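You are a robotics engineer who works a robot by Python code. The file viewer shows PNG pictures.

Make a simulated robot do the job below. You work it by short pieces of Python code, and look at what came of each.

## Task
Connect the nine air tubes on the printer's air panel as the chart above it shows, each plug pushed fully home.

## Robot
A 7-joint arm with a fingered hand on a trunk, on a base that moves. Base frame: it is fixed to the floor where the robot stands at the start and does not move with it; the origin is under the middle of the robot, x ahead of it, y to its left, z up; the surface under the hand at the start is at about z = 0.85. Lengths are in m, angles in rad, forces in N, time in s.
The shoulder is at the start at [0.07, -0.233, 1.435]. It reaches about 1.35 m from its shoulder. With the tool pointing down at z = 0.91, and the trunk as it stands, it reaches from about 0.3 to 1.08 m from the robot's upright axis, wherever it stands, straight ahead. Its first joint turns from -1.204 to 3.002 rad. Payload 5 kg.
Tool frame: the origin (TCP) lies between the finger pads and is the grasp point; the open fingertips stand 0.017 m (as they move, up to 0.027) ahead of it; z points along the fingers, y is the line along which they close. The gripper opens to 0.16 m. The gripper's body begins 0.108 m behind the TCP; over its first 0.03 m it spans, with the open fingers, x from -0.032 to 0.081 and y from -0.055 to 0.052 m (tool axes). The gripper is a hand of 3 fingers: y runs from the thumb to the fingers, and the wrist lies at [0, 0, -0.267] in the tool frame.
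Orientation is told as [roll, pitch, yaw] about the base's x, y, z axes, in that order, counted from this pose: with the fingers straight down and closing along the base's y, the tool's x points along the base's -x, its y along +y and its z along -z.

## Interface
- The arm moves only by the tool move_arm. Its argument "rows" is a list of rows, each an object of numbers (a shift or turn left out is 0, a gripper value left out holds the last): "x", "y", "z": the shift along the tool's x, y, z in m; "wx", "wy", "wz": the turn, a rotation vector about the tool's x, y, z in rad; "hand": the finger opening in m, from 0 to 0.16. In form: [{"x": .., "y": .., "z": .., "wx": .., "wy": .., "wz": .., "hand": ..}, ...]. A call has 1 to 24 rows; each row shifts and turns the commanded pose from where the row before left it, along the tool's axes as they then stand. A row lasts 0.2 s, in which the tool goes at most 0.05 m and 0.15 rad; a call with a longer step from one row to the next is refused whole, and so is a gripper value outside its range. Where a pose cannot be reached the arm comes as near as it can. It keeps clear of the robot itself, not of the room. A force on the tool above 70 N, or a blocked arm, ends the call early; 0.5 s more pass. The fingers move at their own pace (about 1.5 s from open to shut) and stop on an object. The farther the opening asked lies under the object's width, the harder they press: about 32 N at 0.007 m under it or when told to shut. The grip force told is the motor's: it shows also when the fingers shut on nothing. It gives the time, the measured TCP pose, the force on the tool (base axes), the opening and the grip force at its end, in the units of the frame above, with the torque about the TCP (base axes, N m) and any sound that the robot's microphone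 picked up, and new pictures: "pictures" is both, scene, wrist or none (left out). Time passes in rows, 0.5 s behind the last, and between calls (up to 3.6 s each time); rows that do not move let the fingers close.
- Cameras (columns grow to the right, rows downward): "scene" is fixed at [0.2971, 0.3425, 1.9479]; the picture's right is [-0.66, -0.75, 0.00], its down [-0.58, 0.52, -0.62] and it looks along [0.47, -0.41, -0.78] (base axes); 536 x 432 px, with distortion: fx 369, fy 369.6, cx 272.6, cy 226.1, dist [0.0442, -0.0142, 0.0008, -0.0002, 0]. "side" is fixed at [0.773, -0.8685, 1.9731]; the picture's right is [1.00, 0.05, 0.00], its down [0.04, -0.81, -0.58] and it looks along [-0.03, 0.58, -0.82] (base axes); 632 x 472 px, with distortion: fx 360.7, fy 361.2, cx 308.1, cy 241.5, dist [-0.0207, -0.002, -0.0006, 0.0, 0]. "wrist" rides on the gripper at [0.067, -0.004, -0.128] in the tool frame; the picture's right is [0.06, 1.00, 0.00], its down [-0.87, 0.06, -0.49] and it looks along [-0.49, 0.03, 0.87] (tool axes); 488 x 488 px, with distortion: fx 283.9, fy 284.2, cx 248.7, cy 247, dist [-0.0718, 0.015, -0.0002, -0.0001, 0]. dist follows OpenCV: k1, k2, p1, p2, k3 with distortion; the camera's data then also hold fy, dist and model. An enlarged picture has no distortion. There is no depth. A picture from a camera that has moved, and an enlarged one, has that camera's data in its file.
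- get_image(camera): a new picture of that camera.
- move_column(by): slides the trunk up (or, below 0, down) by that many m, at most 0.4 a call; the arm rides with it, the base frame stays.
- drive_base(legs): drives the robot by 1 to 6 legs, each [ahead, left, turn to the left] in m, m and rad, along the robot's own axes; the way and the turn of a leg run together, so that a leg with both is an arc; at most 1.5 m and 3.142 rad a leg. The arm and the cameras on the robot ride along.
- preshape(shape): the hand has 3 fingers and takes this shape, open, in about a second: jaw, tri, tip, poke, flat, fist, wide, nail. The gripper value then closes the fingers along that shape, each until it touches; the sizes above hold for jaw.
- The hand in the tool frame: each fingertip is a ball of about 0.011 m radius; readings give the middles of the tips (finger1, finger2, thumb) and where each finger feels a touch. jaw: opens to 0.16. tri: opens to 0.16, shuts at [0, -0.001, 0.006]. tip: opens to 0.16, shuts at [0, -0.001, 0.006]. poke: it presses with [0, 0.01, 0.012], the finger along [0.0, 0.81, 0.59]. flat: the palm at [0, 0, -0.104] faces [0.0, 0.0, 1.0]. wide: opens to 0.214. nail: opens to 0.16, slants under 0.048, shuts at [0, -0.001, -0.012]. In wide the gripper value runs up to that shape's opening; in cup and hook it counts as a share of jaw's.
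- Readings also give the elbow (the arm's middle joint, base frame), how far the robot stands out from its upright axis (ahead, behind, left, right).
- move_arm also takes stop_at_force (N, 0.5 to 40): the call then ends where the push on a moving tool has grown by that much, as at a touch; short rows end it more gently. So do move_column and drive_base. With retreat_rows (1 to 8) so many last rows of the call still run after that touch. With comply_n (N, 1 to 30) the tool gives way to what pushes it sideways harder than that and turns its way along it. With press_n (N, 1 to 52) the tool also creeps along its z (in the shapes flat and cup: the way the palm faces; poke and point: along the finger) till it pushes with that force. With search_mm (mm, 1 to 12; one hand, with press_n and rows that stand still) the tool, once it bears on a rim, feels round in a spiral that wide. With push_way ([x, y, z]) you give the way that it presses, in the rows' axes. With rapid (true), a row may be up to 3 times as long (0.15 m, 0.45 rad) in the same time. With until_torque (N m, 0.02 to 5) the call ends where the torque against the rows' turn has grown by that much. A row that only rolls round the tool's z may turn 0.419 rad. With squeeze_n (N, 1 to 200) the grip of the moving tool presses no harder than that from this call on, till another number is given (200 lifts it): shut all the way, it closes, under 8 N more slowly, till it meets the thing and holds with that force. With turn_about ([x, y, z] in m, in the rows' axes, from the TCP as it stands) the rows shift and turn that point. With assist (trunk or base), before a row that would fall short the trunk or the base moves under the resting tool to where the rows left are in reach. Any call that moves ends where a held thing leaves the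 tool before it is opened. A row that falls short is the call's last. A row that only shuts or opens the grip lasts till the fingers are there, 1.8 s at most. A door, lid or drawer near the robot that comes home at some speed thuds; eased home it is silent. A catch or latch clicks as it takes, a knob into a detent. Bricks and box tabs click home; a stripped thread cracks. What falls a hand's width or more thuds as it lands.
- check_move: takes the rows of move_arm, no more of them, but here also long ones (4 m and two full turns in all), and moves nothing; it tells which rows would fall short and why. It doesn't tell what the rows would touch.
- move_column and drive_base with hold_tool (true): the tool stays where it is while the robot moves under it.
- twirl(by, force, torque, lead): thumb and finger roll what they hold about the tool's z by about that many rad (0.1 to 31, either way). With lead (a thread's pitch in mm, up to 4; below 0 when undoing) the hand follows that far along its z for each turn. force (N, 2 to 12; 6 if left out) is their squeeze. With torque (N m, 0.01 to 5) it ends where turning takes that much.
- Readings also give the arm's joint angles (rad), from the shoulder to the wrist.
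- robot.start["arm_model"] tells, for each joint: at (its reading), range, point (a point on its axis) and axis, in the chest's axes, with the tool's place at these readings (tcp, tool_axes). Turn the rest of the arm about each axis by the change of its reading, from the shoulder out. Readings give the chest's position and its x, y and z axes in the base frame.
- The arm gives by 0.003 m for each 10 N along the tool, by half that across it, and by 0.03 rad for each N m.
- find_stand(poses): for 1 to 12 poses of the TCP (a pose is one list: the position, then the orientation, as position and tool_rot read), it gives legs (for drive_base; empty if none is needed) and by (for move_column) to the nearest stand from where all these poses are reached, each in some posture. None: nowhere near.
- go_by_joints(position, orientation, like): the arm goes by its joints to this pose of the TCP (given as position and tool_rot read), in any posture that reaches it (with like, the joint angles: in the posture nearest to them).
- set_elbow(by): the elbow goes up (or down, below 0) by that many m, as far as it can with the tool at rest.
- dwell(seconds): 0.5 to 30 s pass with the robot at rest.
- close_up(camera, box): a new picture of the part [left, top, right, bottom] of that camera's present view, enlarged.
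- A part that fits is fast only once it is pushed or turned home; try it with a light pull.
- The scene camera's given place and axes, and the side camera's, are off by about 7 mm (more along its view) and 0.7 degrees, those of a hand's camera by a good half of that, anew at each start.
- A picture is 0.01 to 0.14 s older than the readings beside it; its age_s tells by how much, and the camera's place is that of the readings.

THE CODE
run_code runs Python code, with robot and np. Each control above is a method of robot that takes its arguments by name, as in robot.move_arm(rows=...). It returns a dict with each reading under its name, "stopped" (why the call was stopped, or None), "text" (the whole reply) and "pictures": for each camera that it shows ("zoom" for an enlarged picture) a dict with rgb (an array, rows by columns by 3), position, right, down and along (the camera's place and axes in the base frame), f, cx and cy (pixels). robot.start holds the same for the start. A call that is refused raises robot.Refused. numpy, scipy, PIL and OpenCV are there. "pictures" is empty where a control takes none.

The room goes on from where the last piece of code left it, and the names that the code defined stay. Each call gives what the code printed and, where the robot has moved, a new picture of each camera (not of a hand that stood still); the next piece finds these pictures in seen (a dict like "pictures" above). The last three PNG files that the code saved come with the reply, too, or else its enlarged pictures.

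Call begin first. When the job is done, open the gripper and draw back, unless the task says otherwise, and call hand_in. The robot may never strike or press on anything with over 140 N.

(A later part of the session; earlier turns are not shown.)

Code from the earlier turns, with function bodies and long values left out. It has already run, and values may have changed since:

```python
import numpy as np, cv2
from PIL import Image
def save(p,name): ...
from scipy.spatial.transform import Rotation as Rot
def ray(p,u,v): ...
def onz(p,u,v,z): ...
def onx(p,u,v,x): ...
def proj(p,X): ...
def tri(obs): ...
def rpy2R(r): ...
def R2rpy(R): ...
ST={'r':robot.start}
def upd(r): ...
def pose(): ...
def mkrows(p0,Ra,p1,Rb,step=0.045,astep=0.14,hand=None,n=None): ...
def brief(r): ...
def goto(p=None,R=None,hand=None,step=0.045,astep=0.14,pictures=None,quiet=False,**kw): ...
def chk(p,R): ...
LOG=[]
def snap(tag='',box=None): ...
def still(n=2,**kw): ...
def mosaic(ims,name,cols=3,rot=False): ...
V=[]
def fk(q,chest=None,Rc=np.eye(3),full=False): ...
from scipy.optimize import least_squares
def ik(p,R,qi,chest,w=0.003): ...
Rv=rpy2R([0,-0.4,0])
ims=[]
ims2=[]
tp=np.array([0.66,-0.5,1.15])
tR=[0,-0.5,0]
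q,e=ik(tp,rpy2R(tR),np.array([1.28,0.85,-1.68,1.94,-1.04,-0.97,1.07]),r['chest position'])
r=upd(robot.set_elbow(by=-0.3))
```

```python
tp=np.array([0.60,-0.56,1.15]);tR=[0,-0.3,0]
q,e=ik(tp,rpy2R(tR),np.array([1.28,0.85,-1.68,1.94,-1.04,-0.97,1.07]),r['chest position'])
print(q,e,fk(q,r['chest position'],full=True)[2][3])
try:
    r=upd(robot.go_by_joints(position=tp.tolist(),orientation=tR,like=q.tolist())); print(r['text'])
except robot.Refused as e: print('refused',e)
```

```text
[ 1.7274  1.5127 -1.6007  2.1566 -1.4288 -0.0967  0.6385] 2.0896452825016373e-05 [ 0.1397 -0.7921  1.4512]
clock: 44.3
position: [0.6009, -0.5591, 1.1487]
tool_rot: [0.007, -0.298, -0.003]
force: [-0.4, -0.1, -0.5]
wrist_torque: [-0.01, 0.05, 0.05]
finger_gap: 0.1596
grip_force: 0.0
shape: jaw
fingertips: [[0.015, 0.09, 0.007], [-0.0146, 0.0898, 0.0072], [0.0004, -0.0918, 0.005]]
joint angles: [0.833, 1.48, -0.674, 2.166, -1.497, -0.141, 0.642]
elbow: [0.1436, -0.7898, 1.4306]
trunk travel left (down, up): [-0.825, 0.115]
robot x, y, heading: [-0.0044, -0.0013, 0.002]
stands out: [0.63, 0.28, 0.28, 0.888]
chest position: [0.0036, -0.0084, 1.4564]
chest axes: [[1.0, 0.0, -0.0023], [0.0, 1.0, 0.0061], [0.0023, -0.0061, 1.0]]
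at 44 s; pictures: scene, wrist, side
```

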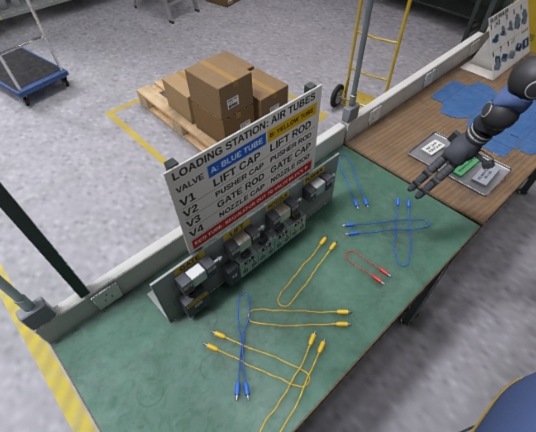

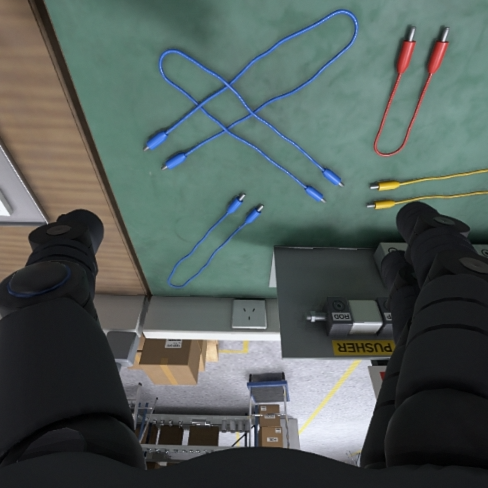

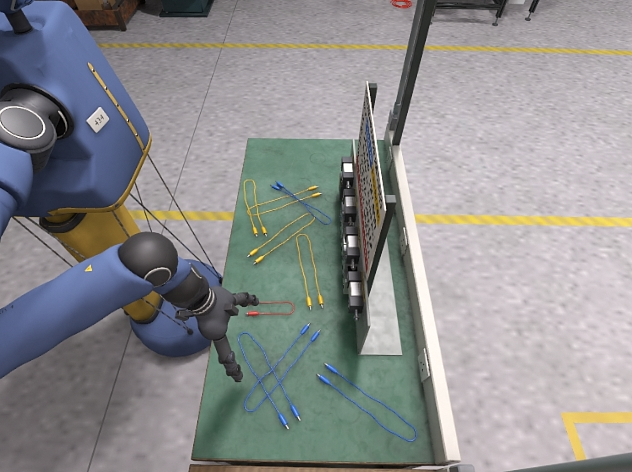

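```python
Rv=rpy2R([0,-0.7,0])
goto([0.68,-0.45,1.05],rpy2R([0,-0.6,0]));print(ST['r']['joint angles'],ST['r']['elbow'])
V2=[]
for y in [-0.38,-0.27,-0.16,-0.05,0.06,0.15]:
    t=chk([0.75,y,0.99],Rv)
    if 'would fall short' in t: print(y,t); break
    goto([0.75,y,0.99],Rv); still(); V2.append(snap('sweep')); print(ST['r']['joint angles'],ST['r']['elbow'])
mosaic(V2,'a.png')
```

```text
t 45.5 p [0.6786, -0.4538, 1.0509] rot [-0.004, -0.6, -0.004] F [-0.3, 0.2, -0.9] gap 0.1596 gf 0.0 stop None
[0.66, 1.328, -0.768, 2.231, -1.129, -0.625, 0.623] [0.1904, -0.7716, 1.3468]
t 46.5 p [0.7494, -0.3781, 0.9901] rot [0.002, -0.695, 0.001] F [0.9, -0.2, -0.5] gap 0.1596 gf 0.1 stop None
[0.621, 1.117, -0.806, 2.124, -0.991, -0.833, 0.466] [0.2488, -0.7258, 1.2482]
t 48.0 p [0.7504, -0.2686, 0.9903] rot [0.0, -0.708, -0.003] F [-0.2, -0.1, -0.8] gap 0.1596 gf 0.1 stop None
[0.737, 0.904, -0.878, 2.157, -1.302, -1.0, 0.768] [0.3356, -0.6549, 1.1859]
t 49.6 p [0.749, -0.1614, 0.9889] rot [0.001, -0.7, -0.004] F [-0.5, -0.1, 0.0] gap 0.1596 gf 0.1 stop None
[1.068, 0.737, -1.278, 2.138, -1.485, -1.018, 1.215] [0.4608, -0.5839, 1.2356]
t 51.8 p [0.7476, -0.0494, 0.9894] rot [0.001, -0.697, -0.002] F [0.1, 0.8, -0.3] gap 0.1596 gf 0.1 stop None
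[1.389, 0.497, -1.691, 2.082, -1.485, -0.942, 1.593] [0.5755, -0.4664, 1.3411]
t 54.8 p [0.7506, 0.0585, 0.9938] rot [0.0, -0.706, 0.007] F [-0.2, -0.4, 1.3] gap 0.1596 gf 0.1 stop None
[1.618, 0.211, -1.962, 1.983, -1.36, -0.805, 1.812] [0.623, -0.3164, 1.4476]
t 56.9 p [0.7497, 0.1515, 0.9891] rot [-0.005, -0.7, -0.005] F [-0.2, -0.3, -0.1] gap 0.1596 gf 0.1 stop None
[1.726, -0.024, -2.089, 1.861, -1.258, -0.665, 1.927] [0.6267, -0.1837, 1.5116]
at 57 s; pictures: scene, wrist, side, a.png
```

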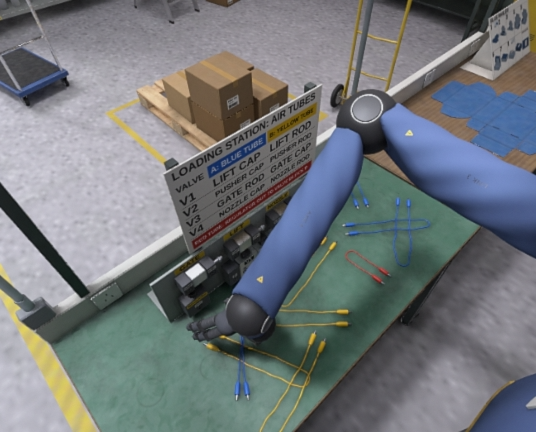

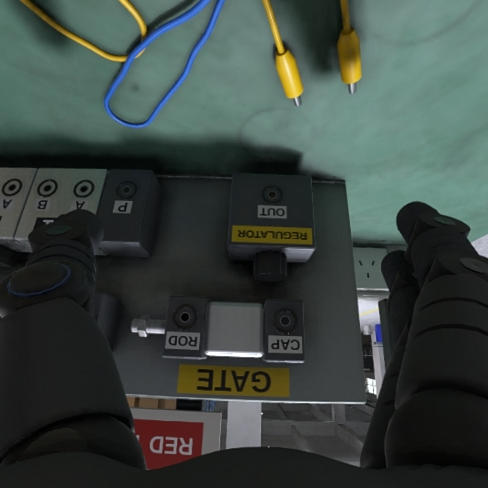

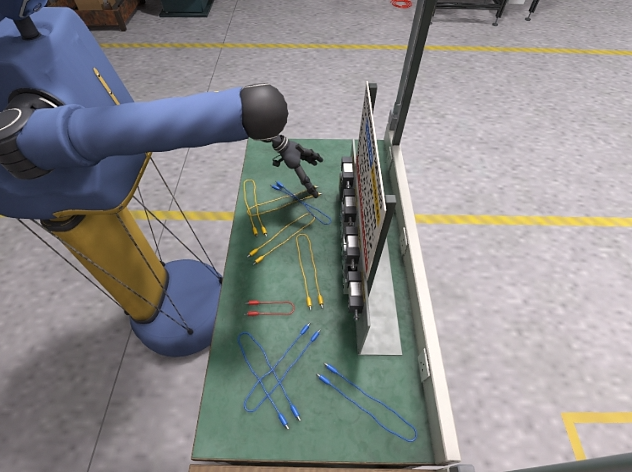

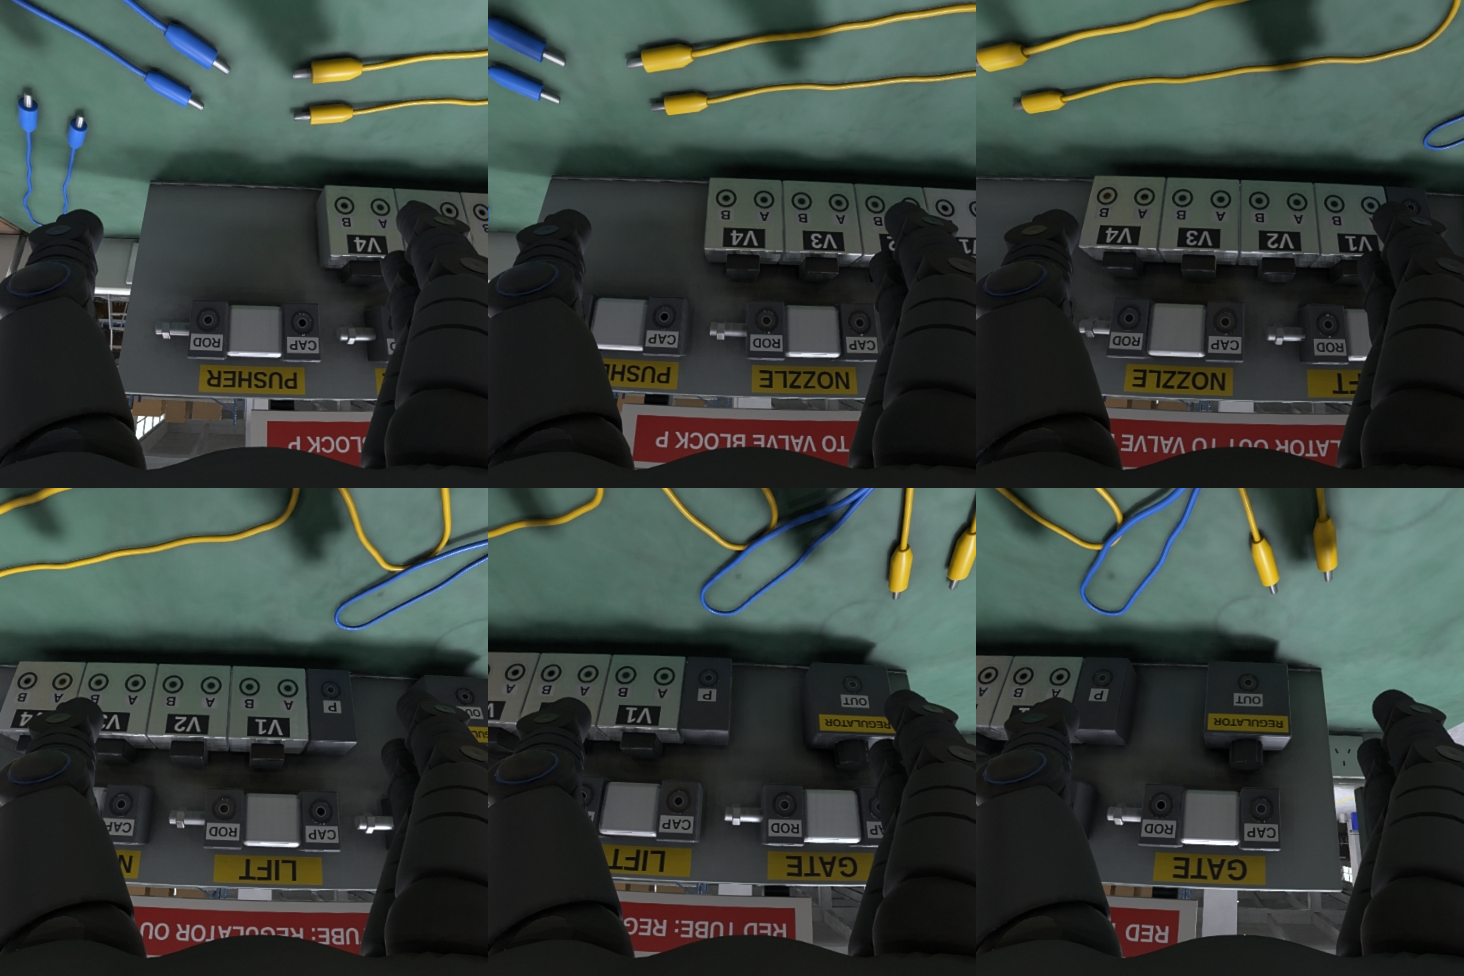

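```python
a=snap('out',[230,155,320,245]);b=snap('plug',[265,15,375,125]);c=snap('gate',[150,280,240,370]);d=snap('v1',[10,155,110,255])
def gam(p,g=0.55): return (255*(np.asarray(p['rgb'] if isinstance(p,dict) else p)/255.)**g).astype(np.uint8)
mosaic([gam(a),b['rgb'],gam(c),gam(d)],'a.png',cols=2)
print(b['f'],b['cx'],b['cy'],b['rgb'].shape)
```

```text
1138.4 -57.2 983.1 (488, 488, 3)
at 57 s; pictures: a.png
```

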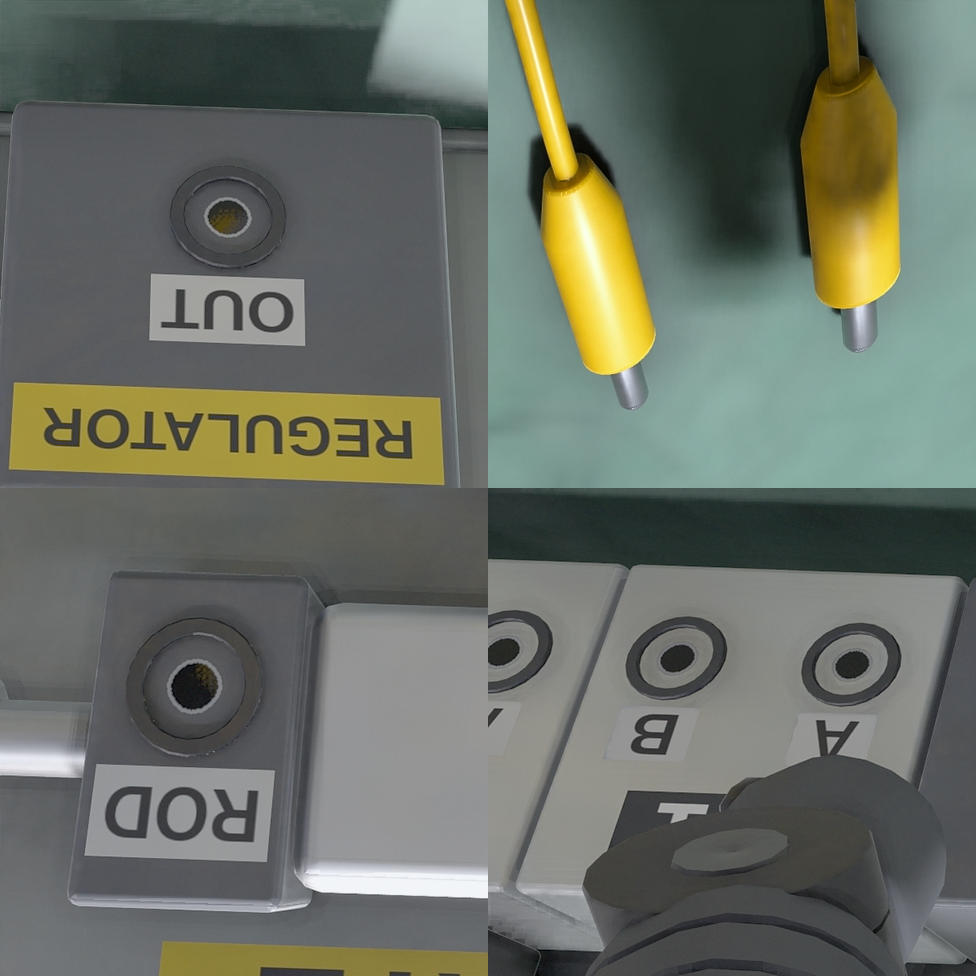

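```python
for uv in [(77,182),(95,228),(130,350),(144,402),(54,238),(136,215)]: print(onz(b,*uv,0.858))
Rv=rpy2R([0,0.2,0])
t=chk([0.70,0.12,1.0],rpy2R([0,-0.3,0])); print(t)
goto([0.70,0.10,1.0],rpy2R([0,-0.3,0]))
t=chk([0.72,-0.33,0.97],rpy2R([0,0,0])); print(t)
goto([0.70,-0.15,1.0],rpy2R([0,-0.1,0]));print(ST['r']['joint angles'],ST['r']['elbow'])
goto([0.735,-0.33,0.93],rpy2R([0,0,0]));print(ST['r']['joint angles'],ST['r']['elbow'])
still(); w=snap('plugs')
c=proj(w,[0.753,-0.325,0.858]);print(c)
pz=snap('plugz',[int(c[0]-60),int(c[1]-60),int(c[0]+60),int(c[1]+60)]); save(pz,'a.png')
```

```text
[0.7427 0.1675 0.858 ]
[0.7501 0.1717 0.858 ]
[0.7728 0.1821 0.858 ]
[0.7842 0.1871 0.858 ]
[0.7523 0.165  0.858 ]
[0.7474 0.178  0.858 ]
every row is in reach
fingertips at the last pose, as now bent (base frame): [[0.691, 0.209, 0.988], [0.719, 0.209, 0.997], [0.704, 0.027, 0.994]]
t 58.4 p [0.7022, 0.0993, 0.9995] rot [-0.002, -0.3, 0.001] F [0.2, 0.5, 0.1] gap 0.1596 gf 0.0 stop None
every row is in reach
fingertips at the last pose, as now bent (base frame): [[0.705, -0.24, 0.962], [0.735, -0.24, 0.962], [0.72, -0.422, 0.963]]
t 60.3 p [0.7012, -0.1486, 0.9993] rot [0.007, -0.096, -0.001] F [0.5, 0.1, 0.2] gap 0.1596 gf 0.1 stop None
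[1.792, 0.604, -2.046, 2.005, -1.155, -0.077, 1.361] [0.5426, -0.5275, 1.5241]
t 61.9 p [0.7347, -0.3319, 0.9286] rot [0.001, 0.003, -0.002] F [-0.1, -0.3, 0.6] gap 0.1596 gf 0.0 stop None
[1.733, 0.801, -2.145, 1.798, -1.103, 0.005, 0.969] [0.4831, -0.6131, 1.487]
[257.708  217.4651]
at 62 s; pictures: scene, wrist, side, a.png
```

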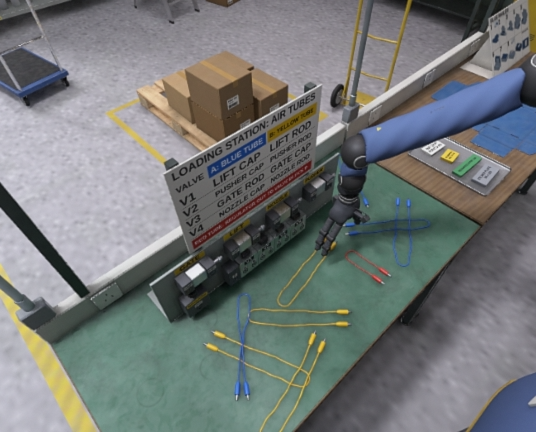

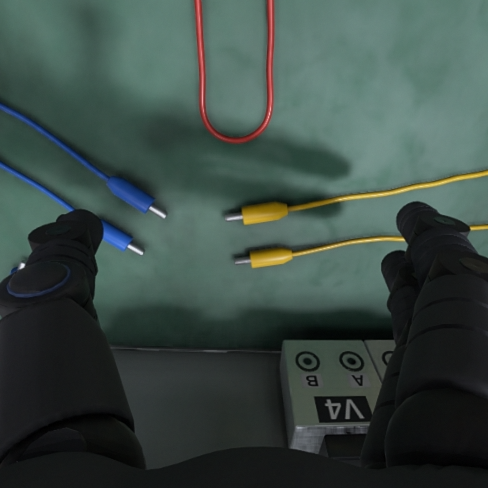

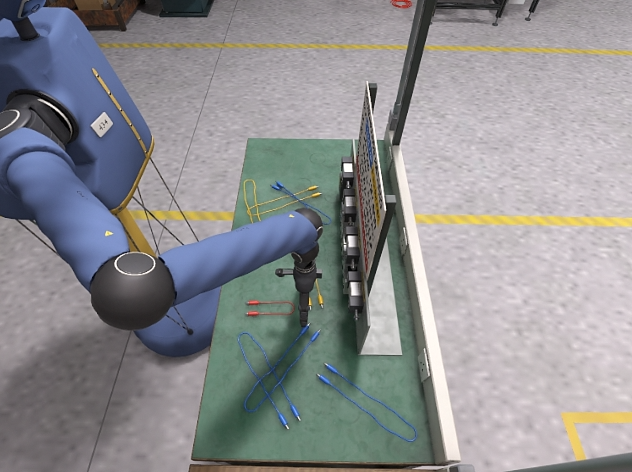

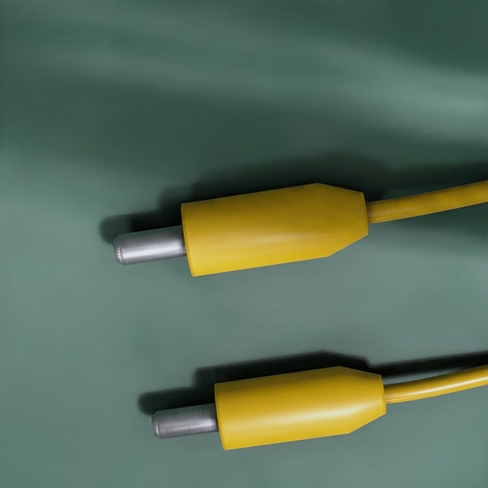

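```python
P={k:onz(pz,*uv,0.8575) for k,uv in dict(tip=(114,251),front=(187,240),cyl=(323,220),rear=(366,213),ft=(182,203),fb=(193,276),st=(150,229),sb=(154,260),rt=(363,191),rb=(369,235),tt=(420,194),tb=(423,215)).items()}
D=lambda a,b:np.linalg.norm(P[a]-P[b])
print(P);print(D('tip','front'),D('front','cyl'),D('cyl','rear'))
o=np.array(pz['position']);dist=(P['front']-o)@pz['along']
for a,b in [(74,'body'),(31.3,'stem'),(44.4,'rear'),(21,'tube')]: print(b,a*dist/pz['f'])
```

```text
{'tip': array([ 0.7555, -0.3498,  0.8575]), 'front': array([ 0.7524, -0.3362,  0.8575]), 'cyl': array([ 0.7469, -0.3112,  0.8575]), 'rear': array([ 0.745 , -0.3034,  0.8575]), 'ft': array([ 0.7451, -0.3375,  0.8575]), 'fb': array([ 0.7597, -0.3347,  0.8575]), 'st': array([ 0.7506, -0.3432,  0.8575]), 'sb': array([ 0.7569, -0.3422,  0.8575]), 'rt': array([ 0.7408, -0.3045,  0.8575]), 'rb': array([ 0.7494, -0.3023,  0.8575]), 'tt': array([ 0.7407, -0.294 ,  0.8575]), 'tb': array([ 0.7448, -0.2928,  0.8575])}
0.013948615411687917 0.025592346641970336 0.008005478690337317
body 0.013860676226741503
stem 0.005862691431040664
rear 0.008316405736044903
tube 0.003933435145426643
at 62 s; pictures: none, as the robot has not moved
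```

```python
obs0={0:dict(V4B=(344,205),V4A=(380,207),PUR=(208,320),PUC=(302,323)),
1:dict(V4B=(727,198),V4A=(765,199),V3B=(801,201),V3A=(838,203),V2B=(876,205),PUC=(664,316),NOR=(766,319),NOC=(859,322)),
2:dict(V4B=(1106,196),V4A=(1145,197),V3B=(1182,198),V3A=(1221,199),V2B=(1259,200),V2A=(1297,202),V1B=(1334,204),V1A=(1370,206),NOR=(1129,317),NOC=(1225,320),LIR=(1327,324)),
3:dict(V4B=(29,681),V4A=(63,681),V3B=(98,682),V3A=(136,683),V2B=(173,684),V2A=(211,685),V1B=(249,686),V1A=(287,688),P=(331,689),OUT=(465,695),NOC=(121,803),LIR=(224,807),LIC=(320,810)),
4:dict(V3A=(515,672),V2B=(552,673),V2A=(589,674),V1B=(627,675),V1A=(665,676),P=(707,677),OUT=(851,683),LIC=(678,800),GAR=(785,803)),
5:dict(V2A=(987,675),V1B=(1023,676),V1A=(1059,677),P=(1102,677),OUT=(1248,682),GAR=(1161,804),GAC=(1261,808))}
OB={}
for i,d in obs0.items():
    for n,(u,v) in d.items(): OB.setdefault(n,[]).append((V2[i],u-488*(i%3),v-488*(i//3)))
OB['PUR']+=[(V[0],215,297),(V[1],107,296)]
PORT={}
for n,o in OB.items():
    if len(o)>1: PORT[n],e=tri(o); print(n,PORT[n],e)
A=np.array(list(PORT.values()));co=np.polyfit(A[:,1],A[:,0],1);print(co)
o,d=ray(*OB['GAC'][0]); t=(co[1]+co[0]*o[1]-o[0])/(d[0]-co[0]*d[1]); PORT['GAC']=o+t*d;print(PORT['GAC'])
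```

```text
V4B [ 0.8675 -0.2762  0.9003] [0.0017 0.0011 0.0013 0.0024]
V4A [ 0.8658 -0.2377  0.9   ] [0.0012 0.0012 0.0005 0.0018]
PUR [ 0.8706 -0.4055  1.0186] [0.0004 0.0015 0.0011]
PUC [ 0.8661 -0.3236  1.0186] [0. 0.]
V3B [ 0.8646 -0.2006  0.9004] [0.0012 0.0003 0.0015]
V3A [ 0.8631 -0.1622  0.901 ] [0.0016 0.0013 0.0013 0.0019]
V2B [ 0.8613 -0.1238  0.901 ] [0.0013 0.0015 0.001  0.0018]
NOR [ 0.8656 -0.2354  1.0174] [0.0005 0.0005]
NOC [ 0.8626 -0.1533  1.0174] [0.0006 0.0008 0.0014]
V2A [ 0.8597 -0.086   0.902 ] [0.002  0.0001 0.0013 0.0014]
V1B [ 0.8595 -0.0484  0.9012] [0.0016 0.0006 0.0012 0.0015]
V1A [ 0.8587 -0.0108  0.901 ] [0.0015 0.0004 0.001  0.0015]
LIR [ 0.8602 -0.0654  1.0174] [0.0004 0.0004]
P [0.8567 0.0321 0.9008] [0.0008 0.0008 0.0008]
OUT [0.8544 0.1745 0.8983] [0.001  0.001  0.0012]
LIC [0.8585 0.0161 1.0179] [0.0007 0.0007]
GAR [0.8543 0.105  1.0181] [0.0008 0.0008]
[-0.0293  0.8583]
[0.8528 0.1871 1.0183]
at 62 s; pictures: none, as the robot has not moved
```

```python
from scipy import ndimage as ndi
from scipy.optimize import minimize
PY=0.03; NP=np.array([np.cos(PY),np.sin(PY),0]); UP=np.array([-np.sin(PY),np.cos(PY),0]); ZP=np.array([0,0,1.])
def rectify(p,c,e1,e2,half=0.02,res=0.0001):
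    n=int(round(half/res)); g=np.arange(-n,n+1)*res
    a,b=np.meshgrid(g,g); X=c+a.reshape(-1,1)*e1+b.reshape(-1,1)*e2
    uv=projf(p,X).astype(np.float32).reshape(2*n+1,2*n+1,2)
    return cv2.remap(np.asarray(p['rgb']),uv[...,0],uv[...,1],cv2.INTER_CUBIC)
def projf(p,X):
    X=np.atleast_2d(X)-p['position']; z=X@p['along']; x=X@p['right']/z; y=X@p['down']/z
    if 'dist' in p:
        k1,k2,p1,p2,k3=p['dist']; r2=x*x+y*y; k=1+k1*r2+k2*r2*r2
        x,y=x*k+2*p1*x*y+p2*(r2+2*x*x), y*k+p1*(r2+2*y*y)+2*p2*x*y
    return np.stack([p['f']*x+p['cx'],p.get('fy',p['f'])*y+p['cy']],1)
def zoomat(X,half=45,tag='',w=None):
    w=w or snap('w')
    c=projf(w,np.array(X))[0]
    c=np.clip(c,half,487-half)
    return snap(tag,[int(c[0]-half),int(c[1]-half),int(c[0]+half),int(c[1]+half)])
CAL=[]
goto([0.72,-0.25,1.0],rpy2R([0,-0.3,0]),quiet=True)
for p_,e_ in [([0.76,-0.20,0.95],[0,-0.3,0]),([0.76,-0.24,0.96],[0,-0.5,0.6]),([0.76,-0.14,0.96],[0,-0.5,-0.5]),([0.76,-0.2,0.96],[0.4,-0.5,0]),([0.76,-0.2,0.96],[-0.35,-0.5,0]),([0.78,-0.2,0.97],[0,-0.8,0]),([0.79,-0.2,0.93],[0,-0.1,0]),([0.72,-0.2,1.04],[0,-0.3,0.3])]:
    t=chk(p_,rpy2R(e_))
    if 'would fall short' in t: print(p_,e_,t); continue
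    goto(p_,rpy2R(e_),step=0.03,astep=0.1); still(3)
    w=snap('cal'); z=zoomat((PORT['V4B']+PORT['V3A'])/2,95,'calz',w); CAL.append((w,z))
mosaic([c[0] for c in CAL],'a.png',cols=4);mosaic([c[1] for c in CAL],'b.png',cols=4)
```

```text
t 64.7 p [0.7593, -0.195, 0.9525] rot [-0.003, -0.298, -0.001] F [0.3, 0.2, 0.8] gap 0.1596 gf 0.0 stop None
t 67.3 p [0.7599, -0.2415, 0.9616] rot [0.001, -0.497, 0.607] F [-0.8, 0.6, 0.1] gap 0.1596 gf 0.3 stop None
t 70.8 p [0.7598, -0.1391, 0.9582] rot [-0.005, -0.499, -0.501] F [0.8, 0.5, -0.3] gap 0.1596 gf 0.1 stop None
t 73.6 p [0.7595, -0.2018, 0.9601] rot [0.396, -0.5, -0.002] F [-0.7, 0.6, -0.4] gap 0.1596 gf 0.1 stop None
t 76.5 p [0.7594, -0.198, 0.9603] rot [-0.342, -0.5, -0.007] F [-0.9, 0.1, 0.8] gap 0.1596 gf 0.1 stop None
t 78.7 p [0.7799, -0.201, 0.9682] rot [-0.011, -0.797, 0.004] F [-0.2, 0.2, 0.2] gap 0.1596 gf 0.1 stop None
t 81.2 p [0.7901, -0.2005, 0.9295] rot [0.002, -0.099, 0.003] F [0.3, 0.5, -0.2] gap 0.1596 gf 0.1 stop None
t 83.5 p [0.7197, -0.1989, 1.038] rot [0.003, -0.31, 0.296] F [0.1, 0.9, -0.3] gap 0.1596 gf 0.1 stop None
at 84 s; pictures: scene, wrist, side, a.png, b.png
```

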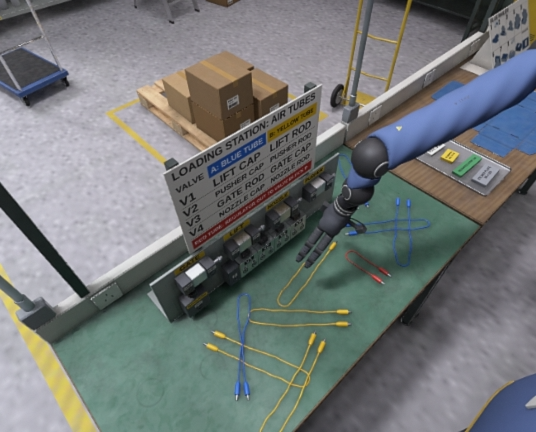

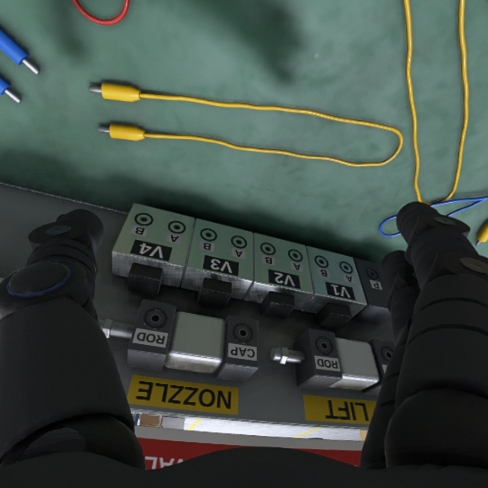

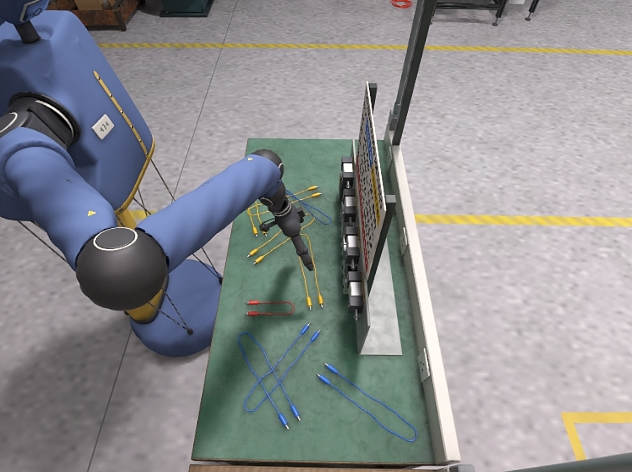

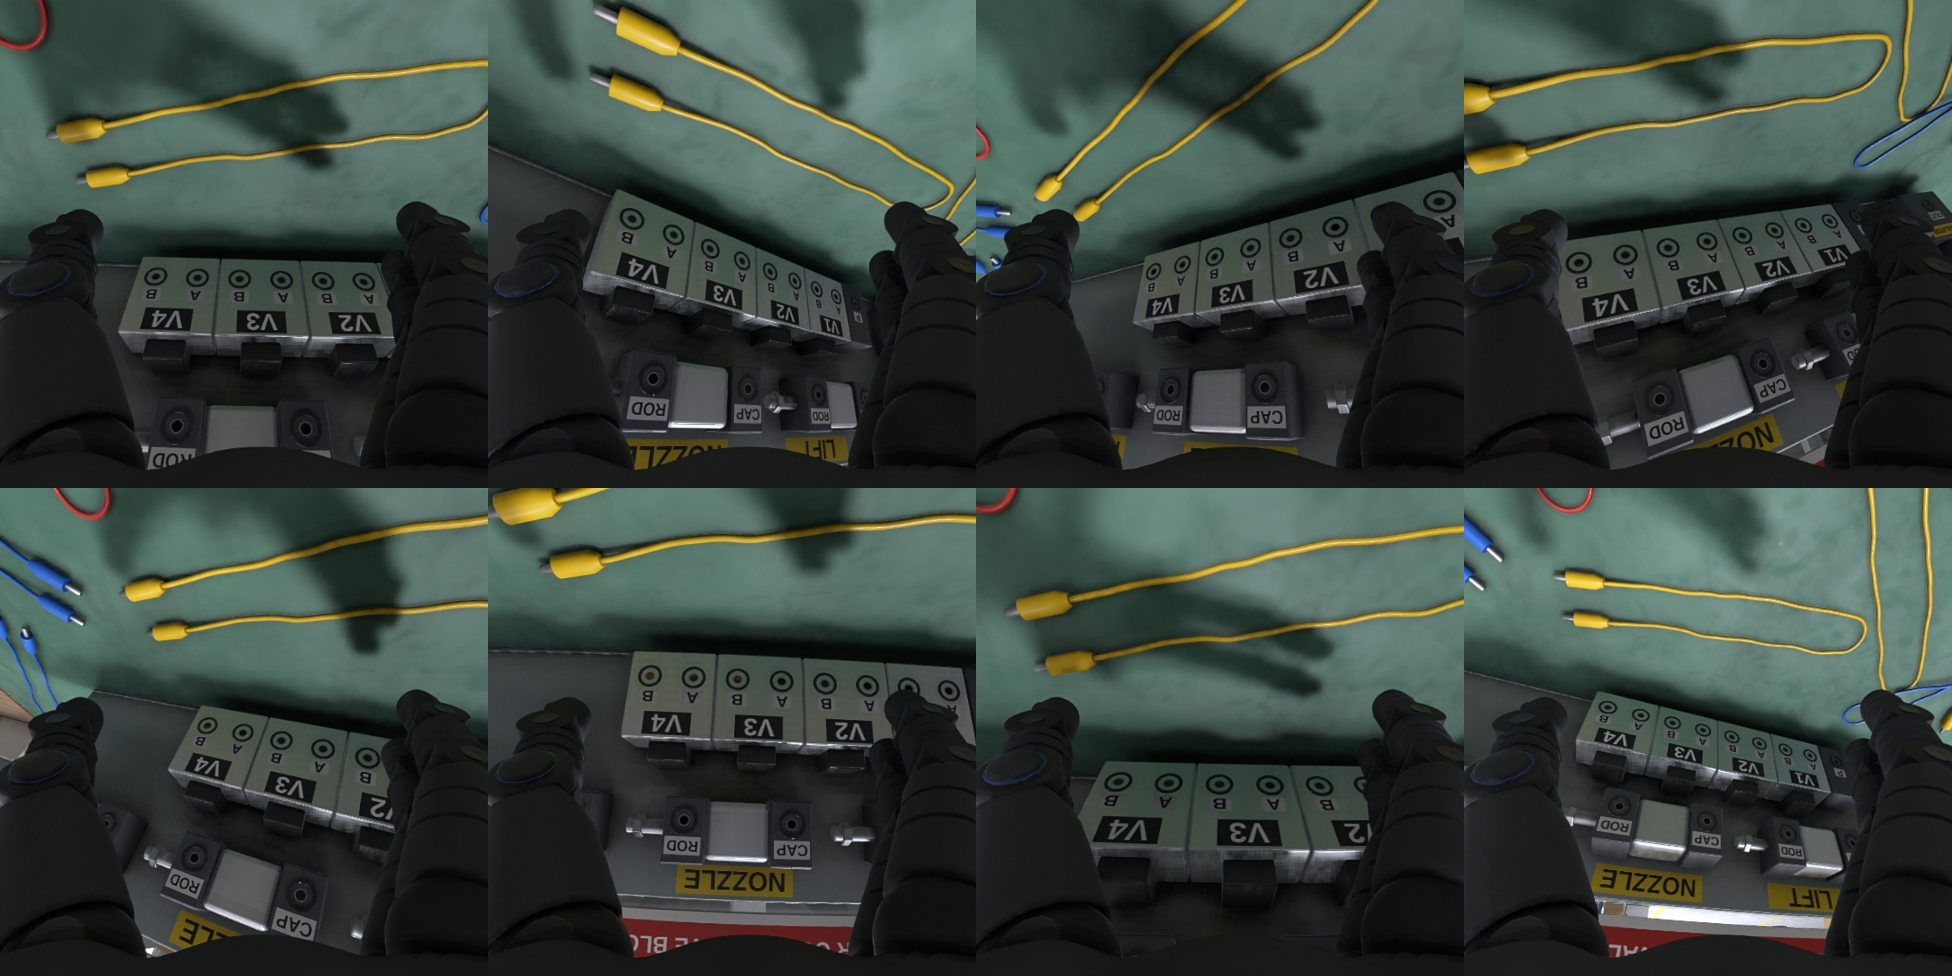

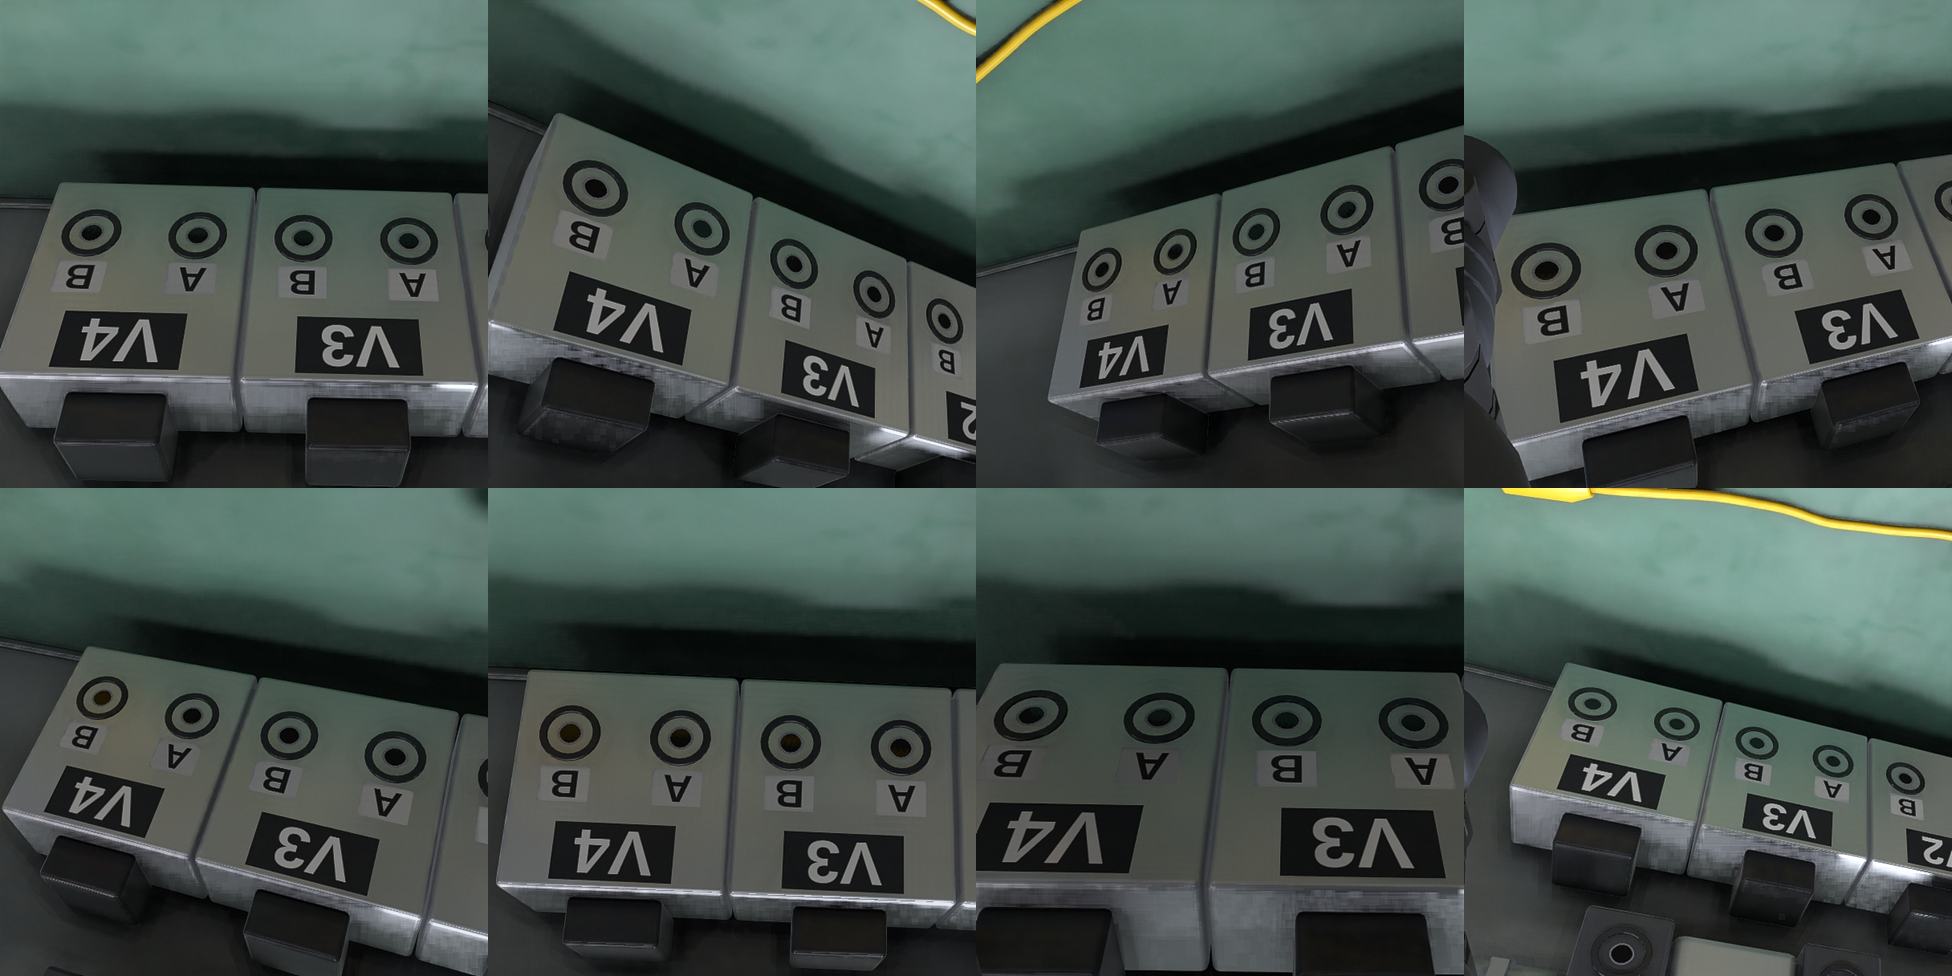

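```python
def tmpl(res,ring=True):
    R=0.012 if ring else 0.0052
    n=int(R/res);g=np.arange(-n,n+1)*res;r=np.hypot(*np.meshgrid(g,g))
    T=np.ones_like(r);T[r<0.0034]=0
    if ring: T[(r>0.0076)&(r<0.0105)]=0.2
    else: T[(r>0.0042)]=0.5
    return cv2.GaussianBlur(T.astype(np.float32),(0,0),0.0003/res)
def findport(p,c,ring=True,srch=0.006,res=0.0002):
    T=tmpl(res,ring);half=(T.shape[0]//2)*res+srch
    uv=projf(p,np.array([c+a*half*0.6*UP+b*half*0.6*ZP for a in(-1,1) for b in(-1,1)]))
    if uv.min()<0 or uv.max()>487: return None
    I=rectify(p,c,UP,ZP,half,res).astype(np.float32).mean(2)
    C=cv2.matchTemplate(I,T,cv2.TM_CCOEFF_NORMED)
    j,i=np.unravel_index(C.argmax(),C.shape)
    if not(0<i<C.shape[1]-1 and 0<j<C.shape[0]-1): return None
    di=0.5*(C[j,i-1]-C[j,i+1])/(C[j,i-1]-2*C[j,i]+C[j,i+1]);dj=0.5*(C[j-1,i]-C[j+1,i])/(C[j-1,i]-2*C[j,i]+C[j+1,i])
    X=c+(i+di-(C.shape[1]-1)/2)*res*UP+(j+dj-(C.shape[0]-1)/2)*res*ZP
    return projf(p,X)[0],C.max(),X
names=list(PORT)
VIEWS=[[v] for v in V+V2]+[list(c) for c in CAL]
DET=[]
for k,ps in enumerate(VIEWS):
    s=''
    for n in names:
        best=None
        for p in ps[::-1]:
            f=findport(p,PORT[n],n[0]=='V')
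            if f and f[1]>(0.7 if n[0]=='V' else 0.72): best=(k,p,n,f[0],f[1]);break
        if best: DET.append(best); s+=' %s:%.2f'%(n,best[4])
    print(k,s)
# camera in tool frame as given
for p in [V[0],V2[3],CAL[1][0]]:
    print(p['R'].T@(p['position']-p['tcp']), p['R'].T@p['along'],p['R'].T@p['right'])
```

```text
0  V4B:0.95 V4A:0.96 PUR:0.94 PUC:0.94 V3B:0.79 V3A:0.96
1  V4B:0.96 V4A:0.96 PUR:0.95 PUC:0.95 V3B:0.96 V3A:0.95 V2B:0.96 NOR:0.94 NOC:0.95 V2A:0.75 V1B:0.96
2  V4B:0.96 V4A:0.95 PUR:0.96 PUC:0.95 V3A:0.82
3  V4B:0.96 V4A:0.96 PUC:0.95 V3B:0.96 V3A:0.96 V2B:0.92 NOR:0.95 NOC:0.96 V1B:0.94
4  V4B:0.95 V4A:0.95 V3B:0.95 V3A:0.96 V2B:0.96 NOR:0.96 NOC:0.96 V2A:0.95 V1B:0.96 V1A:0.76 LIR:0.96 P:0.80
5  V4B:0.96 V4A:0.96 V3B:0.96 V3A:0.96 V2B:0.95 NOC:0.95 V2A:0.96 V1B:0.96 V1A:0.96 LIR:0.96 P:0.90 OUT:0.91 LIC:0.96
6  V3A:0.96 V2B:0.96 V2A:0.96 V1B:0.96 V1A:0.96 P:0.93 OUT:0.88 LIC:0.96 GAR:0.94
7  V1B:0.95 V1A:0.96 P:0.91 OUT:0.92 GAR:0.97 GAC:0.94
8  V4B:0.96 V4A:0.96 V3B:0.96 V3A:0.96 V2B:0.96 NOR:0.97 NOC:0.97 V2A:0.96
9  V4B:0.96 V4A:0.96 V3B:0.96 V3A:0.96 V2B:0.96 NOR:0.97 NOC:0.95 V2A:0.94 V1B:0.93 LIR:0.88 P:0.82
10  V4B:0.95 V4A:0.95 V3B:0.96 V3A:0.96 V2B:0.97 NOR:0.95 NOC:0.95 V2A:0.97
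11  V4B:0.96 V4A:0.96 V3B:0.96 V3A:0.96 V2B:0.96 NOR:0.97 NOC:0.97 V2A:0.96 V1B:0.96 V1A:0.95 LIR:0.94 P:0.76 OUT:0.74
12  V4B:0.96 V4A:0.96 V3B:0.96 V3A:0.95 V2B:0.92 NOR:0.97 NOC:0.96
13  V4B:0.95 V4A:0.95 V3B:0.95 V3A:0.95 V2B:0.96 NOR:0.97 NOC:0.97 V2A:0.96 V1A:0.96
14  V4B:0.93 V4A:0.94 V3B:0.95 V3A:0.95 V2B:0.96
15  V4B:0.97 V4A:0.97 V3B:0.97 V3A:0.97 V2B:0.97 NOR:0.95 NOC:0.95 V2A:0.95 V1B:0.95 V1A:0.94 LIR:0.89 P:0.80 LIC:0.84
[ 0.0673 -0.0048 -0.1267] [-0.4906  0.0328  0.8707] [ 0.0641  0.998  -0.0015]
[ 0.0667 -0.0044 -0.1268] [-0.4911  0.0328  0.8705] [ 0.0627  0.998  -0.0021]
[ 0.0674 -0.0052 -0.1271] [-0.4887  0.0331  0.8719] [ 0.0638  0.998  -0.0022]
at 84 s; pictures: none, as the robot has not moved
```

```python
DETg=[d for d in DET if d[4]>0.87]
def camfix(p,dw,dt,ew=np.zeros(3),et=np.zeros(3)):
    C=np.stack([p['right'],p['down'],p['along']],1); U,_,Vt=np.linalg.svd(C);C=U@Vt
    q=dict(p); q['position']=p['position']+C@dt+et
    C2=Rot.from_rotvec(ew).as_matrix()@C@Rot.from_rotvec(dw).as_matrix()
    q['right'],q['down'],q['along']=C2.T; return q
def ba(DETg,nv,sp=0.0005,sr=0.002):
    def unpack(x): return x[:3],x[3:6],x[6:6+3*len(names)].reshape(-1,3),x[6+3*len(names):].reshape(nv,6)
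    def f(x):
        dw,dt,X,E=unpack(x);res=[];cache={}
        for k,p,n,uv,s in DETg:
            if id(p) not in cache: cache[id(p)]=camfix(p,dw,dt,E[k,:3],E[k,3:])
            res.append((projf(cache[id(p)],X[names.index(n)])[0]-uv)/p['f']*284/0.2)
        res=np.concatenate(res)
        co=np.polyfit(X[:,1],X[:,0],1)
        return np.r_[res,(E[:,:3]/sr).ravel(),(E[:,3:]/sp).ravel(),dw/0.01,dt/0.005,(X[:,0]-np.polyval(co,X[:,1]))/0.0003]
    x0=np.r_[np.zeros(6),np.array([PORT[n] for n in names]).ravel(),np.zeros(nv*6)]
    s=least_squares(f,x0,x_scale=0.001,loss='soft_l1',f_scale=2)
    cov=np.linalg.inv(s.jac.T@s.jac)
    return unpack(s.x),s.fun,np.sqrt(np.diag(cov))
(dw,dt,X,E),fun,sd=ba(DETg,len(VIEWS))
print(dw,dt,sd[:6]);print('px rms',np.sqrt(np.mean(fun[:2*len(DETg)]**2))*0.2)
print(E*1000)
for n,x in zip(names,X): print(n,x)
print(np.polyfit(X[:,1],X[:,0],1))
```

```text
[0.0017 0.0017 0.0092] [ 0.0003 -0.0022 -0.0055] [0.0016 0.0015 0.0014 0.0007 0.0008 0.0007]
px rms 0.06304461889526129
[[ 0.4953 -1.2263  0.4963 -0.061   0.0617  0.3862]
 [ 0.2818  0.456  -0.3311 -0.0844 -0.1357 -0.0541]
 [ 0.3907 -0.0099 -0.0555  0.4953  0.1972 -0.2404]
 [ 1.0271 -0.4634 -0.4357  1.1143  0.0745 -0.0804]
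 [-0.1763 -1.3663 -0.9227  0.6644 -0.2842  0.0718]
 [-0.7111  0.6425 -0.3416 -0.4064  0.0154 -0.0248]
 [ 1.1734 -0.0849  0.6467  0.1516 -0.0869 -0.0677]
 [-0.2061 -0.1432  0.7882  0.302   0.0225 -0.1654]
 [-0.3667 -0.138  -1.3625  0.1086 -0.3391 -0.0484]
 [-0.4305  0.1272 -0.8788 -0.1912 -0.0402 -0.2098]
 [ 0.5201  1.4216  0.2727 -0.1163  0.1404 -0.1928]
 [-1.4431 -0.3876 -0.7659  0.083  -0.3423 -0.2271]
 [ 0.8612 -0.7376  0.8942 -0.0658  0.5926  0.4615]
 [-1.0875 -0.2435 -0.8485 -1.0506 -0.3455  0.2942]
 [ 1.3891  1.0153  1.1677 -0.0915  0.5384 -0.3281]
 [-0.3223  0.9162  1.4516 -0.8906  0.016   0.5275]]
V4B [ 0.8598 -0.2757  0.8997]
V4A [ 0.8588 -0.2378  0.8997]
PUR [ 0.8632 -0.4057  1.0177]
PUC [ 0.861  -0.3237  1.0177]
V3B [ 0.8578 -0.1998  0.8998]
V3A [ 0.8568 -0.1618  0.8998]
V2B [ 0.8558 -0.124   0.8996]
NOR [ 0.8588 -0.236   1.0177]
NOC [ 0.8567 -0.154   1.0177]
V2A [ 0.8549 -0.086   0.8995]
V1B [ 0.8539 -0.0479  0.8996]
V1A [ 0.853  -0.0099  0.8995]
LIR [ 0.8544 -0.066   1.0179]
P [0.8519 0.0332 0.8995]
OUT [0.8482 0.1758 0.8995]
LIC [0.8523 0.0161 1.018 ]
GAR [0.85   0.1045 1.0181]
GAC [0.8479 0.187  1.0182]
[-0.0257  0.8527]
at 84 s; pictures: none, as the robot has not moved
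```

```python
DW,DT=dw.copy(),dt.copy()
PORT={n:x.copy() for n,x in zip(names,X)}
PY=0.0257; NP=np.array([np.cos(PY),np.sin(PY),0]); UP=np.array([-np.sin(PY),np.cos(PY),0])
_snap=snap
def snap(tag='',box=None):
    p=camfix(_snap(tag,box),DW,DT); LOG[-1]=p; return p
CT=np.mean([p['R'].T@(camfix(p,DW,DT)['position']-p['tcp']) for p in [v[0] for v in VIEWS]],0);print(CT)
def drawtips(p,img=None):
    img=gam(p,0.5).copy() if img is None else img
    for t in p['tips']:
        X=p['tcp']+p['R']@np.array(t); c=projf(p,X)[0]; rr=0.011*p['f']/((X-p['position'])@p['along'])
        cv2.circle(img,(int(c[0]),int(c[1])),int(rr),(255,0,0),1)
    return img
goto([0.66,-0.2,1.05],rpy2R([0,0,0]),hand=0.025,quiet=True);still(5)
z=snap('tips',[170,160,330,320]); 
MAP=[]
still(1); upd(robot.move_arm(rows=[{'hand':0.16}]));
for y in [-0.6,-0.42,-0.2,0.0,0.15]:
    goto([0.62,y,1.05],rpy2R([0,0.1,0]),quiet=True);still(2);MAP.append(snap('map'));print(ST['r']['joint angles'],ST['r']['elbow'])
Image.fromarray(drawtips(z)).save('a.png')
mosaic(MAP,'b.png')
```

```text
[ 0.0719 -0.0045 -0.1308]
[2.002, 1.237, -2.189, 1.803, -1.426, 0.133, 0.517] [0.2747, -0.7575, 1.5068]
[1.979, 1.037, -2.157, 2.026, -1.339, 0.161, 0.935] [0.3651, -0.7024, 1.5375]
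[1.871, 0.705, -2.035, 2.112, -1.251, 0.157, 1.363] [0.5052, -0.5729, 1.5519]
[1.813, 0.374, -1.93, 2.011, -1.234, 0.182, 1.614] [0.5931, -0.4038, 1.5494]
[1.777, 0.106, -1.866, 1.803, -1.244, 0.237, 1.693] [0.6245, -0.2575, 1.5385]
at 102 s; pictures: scene, wrist, side, a.png, b.png
```

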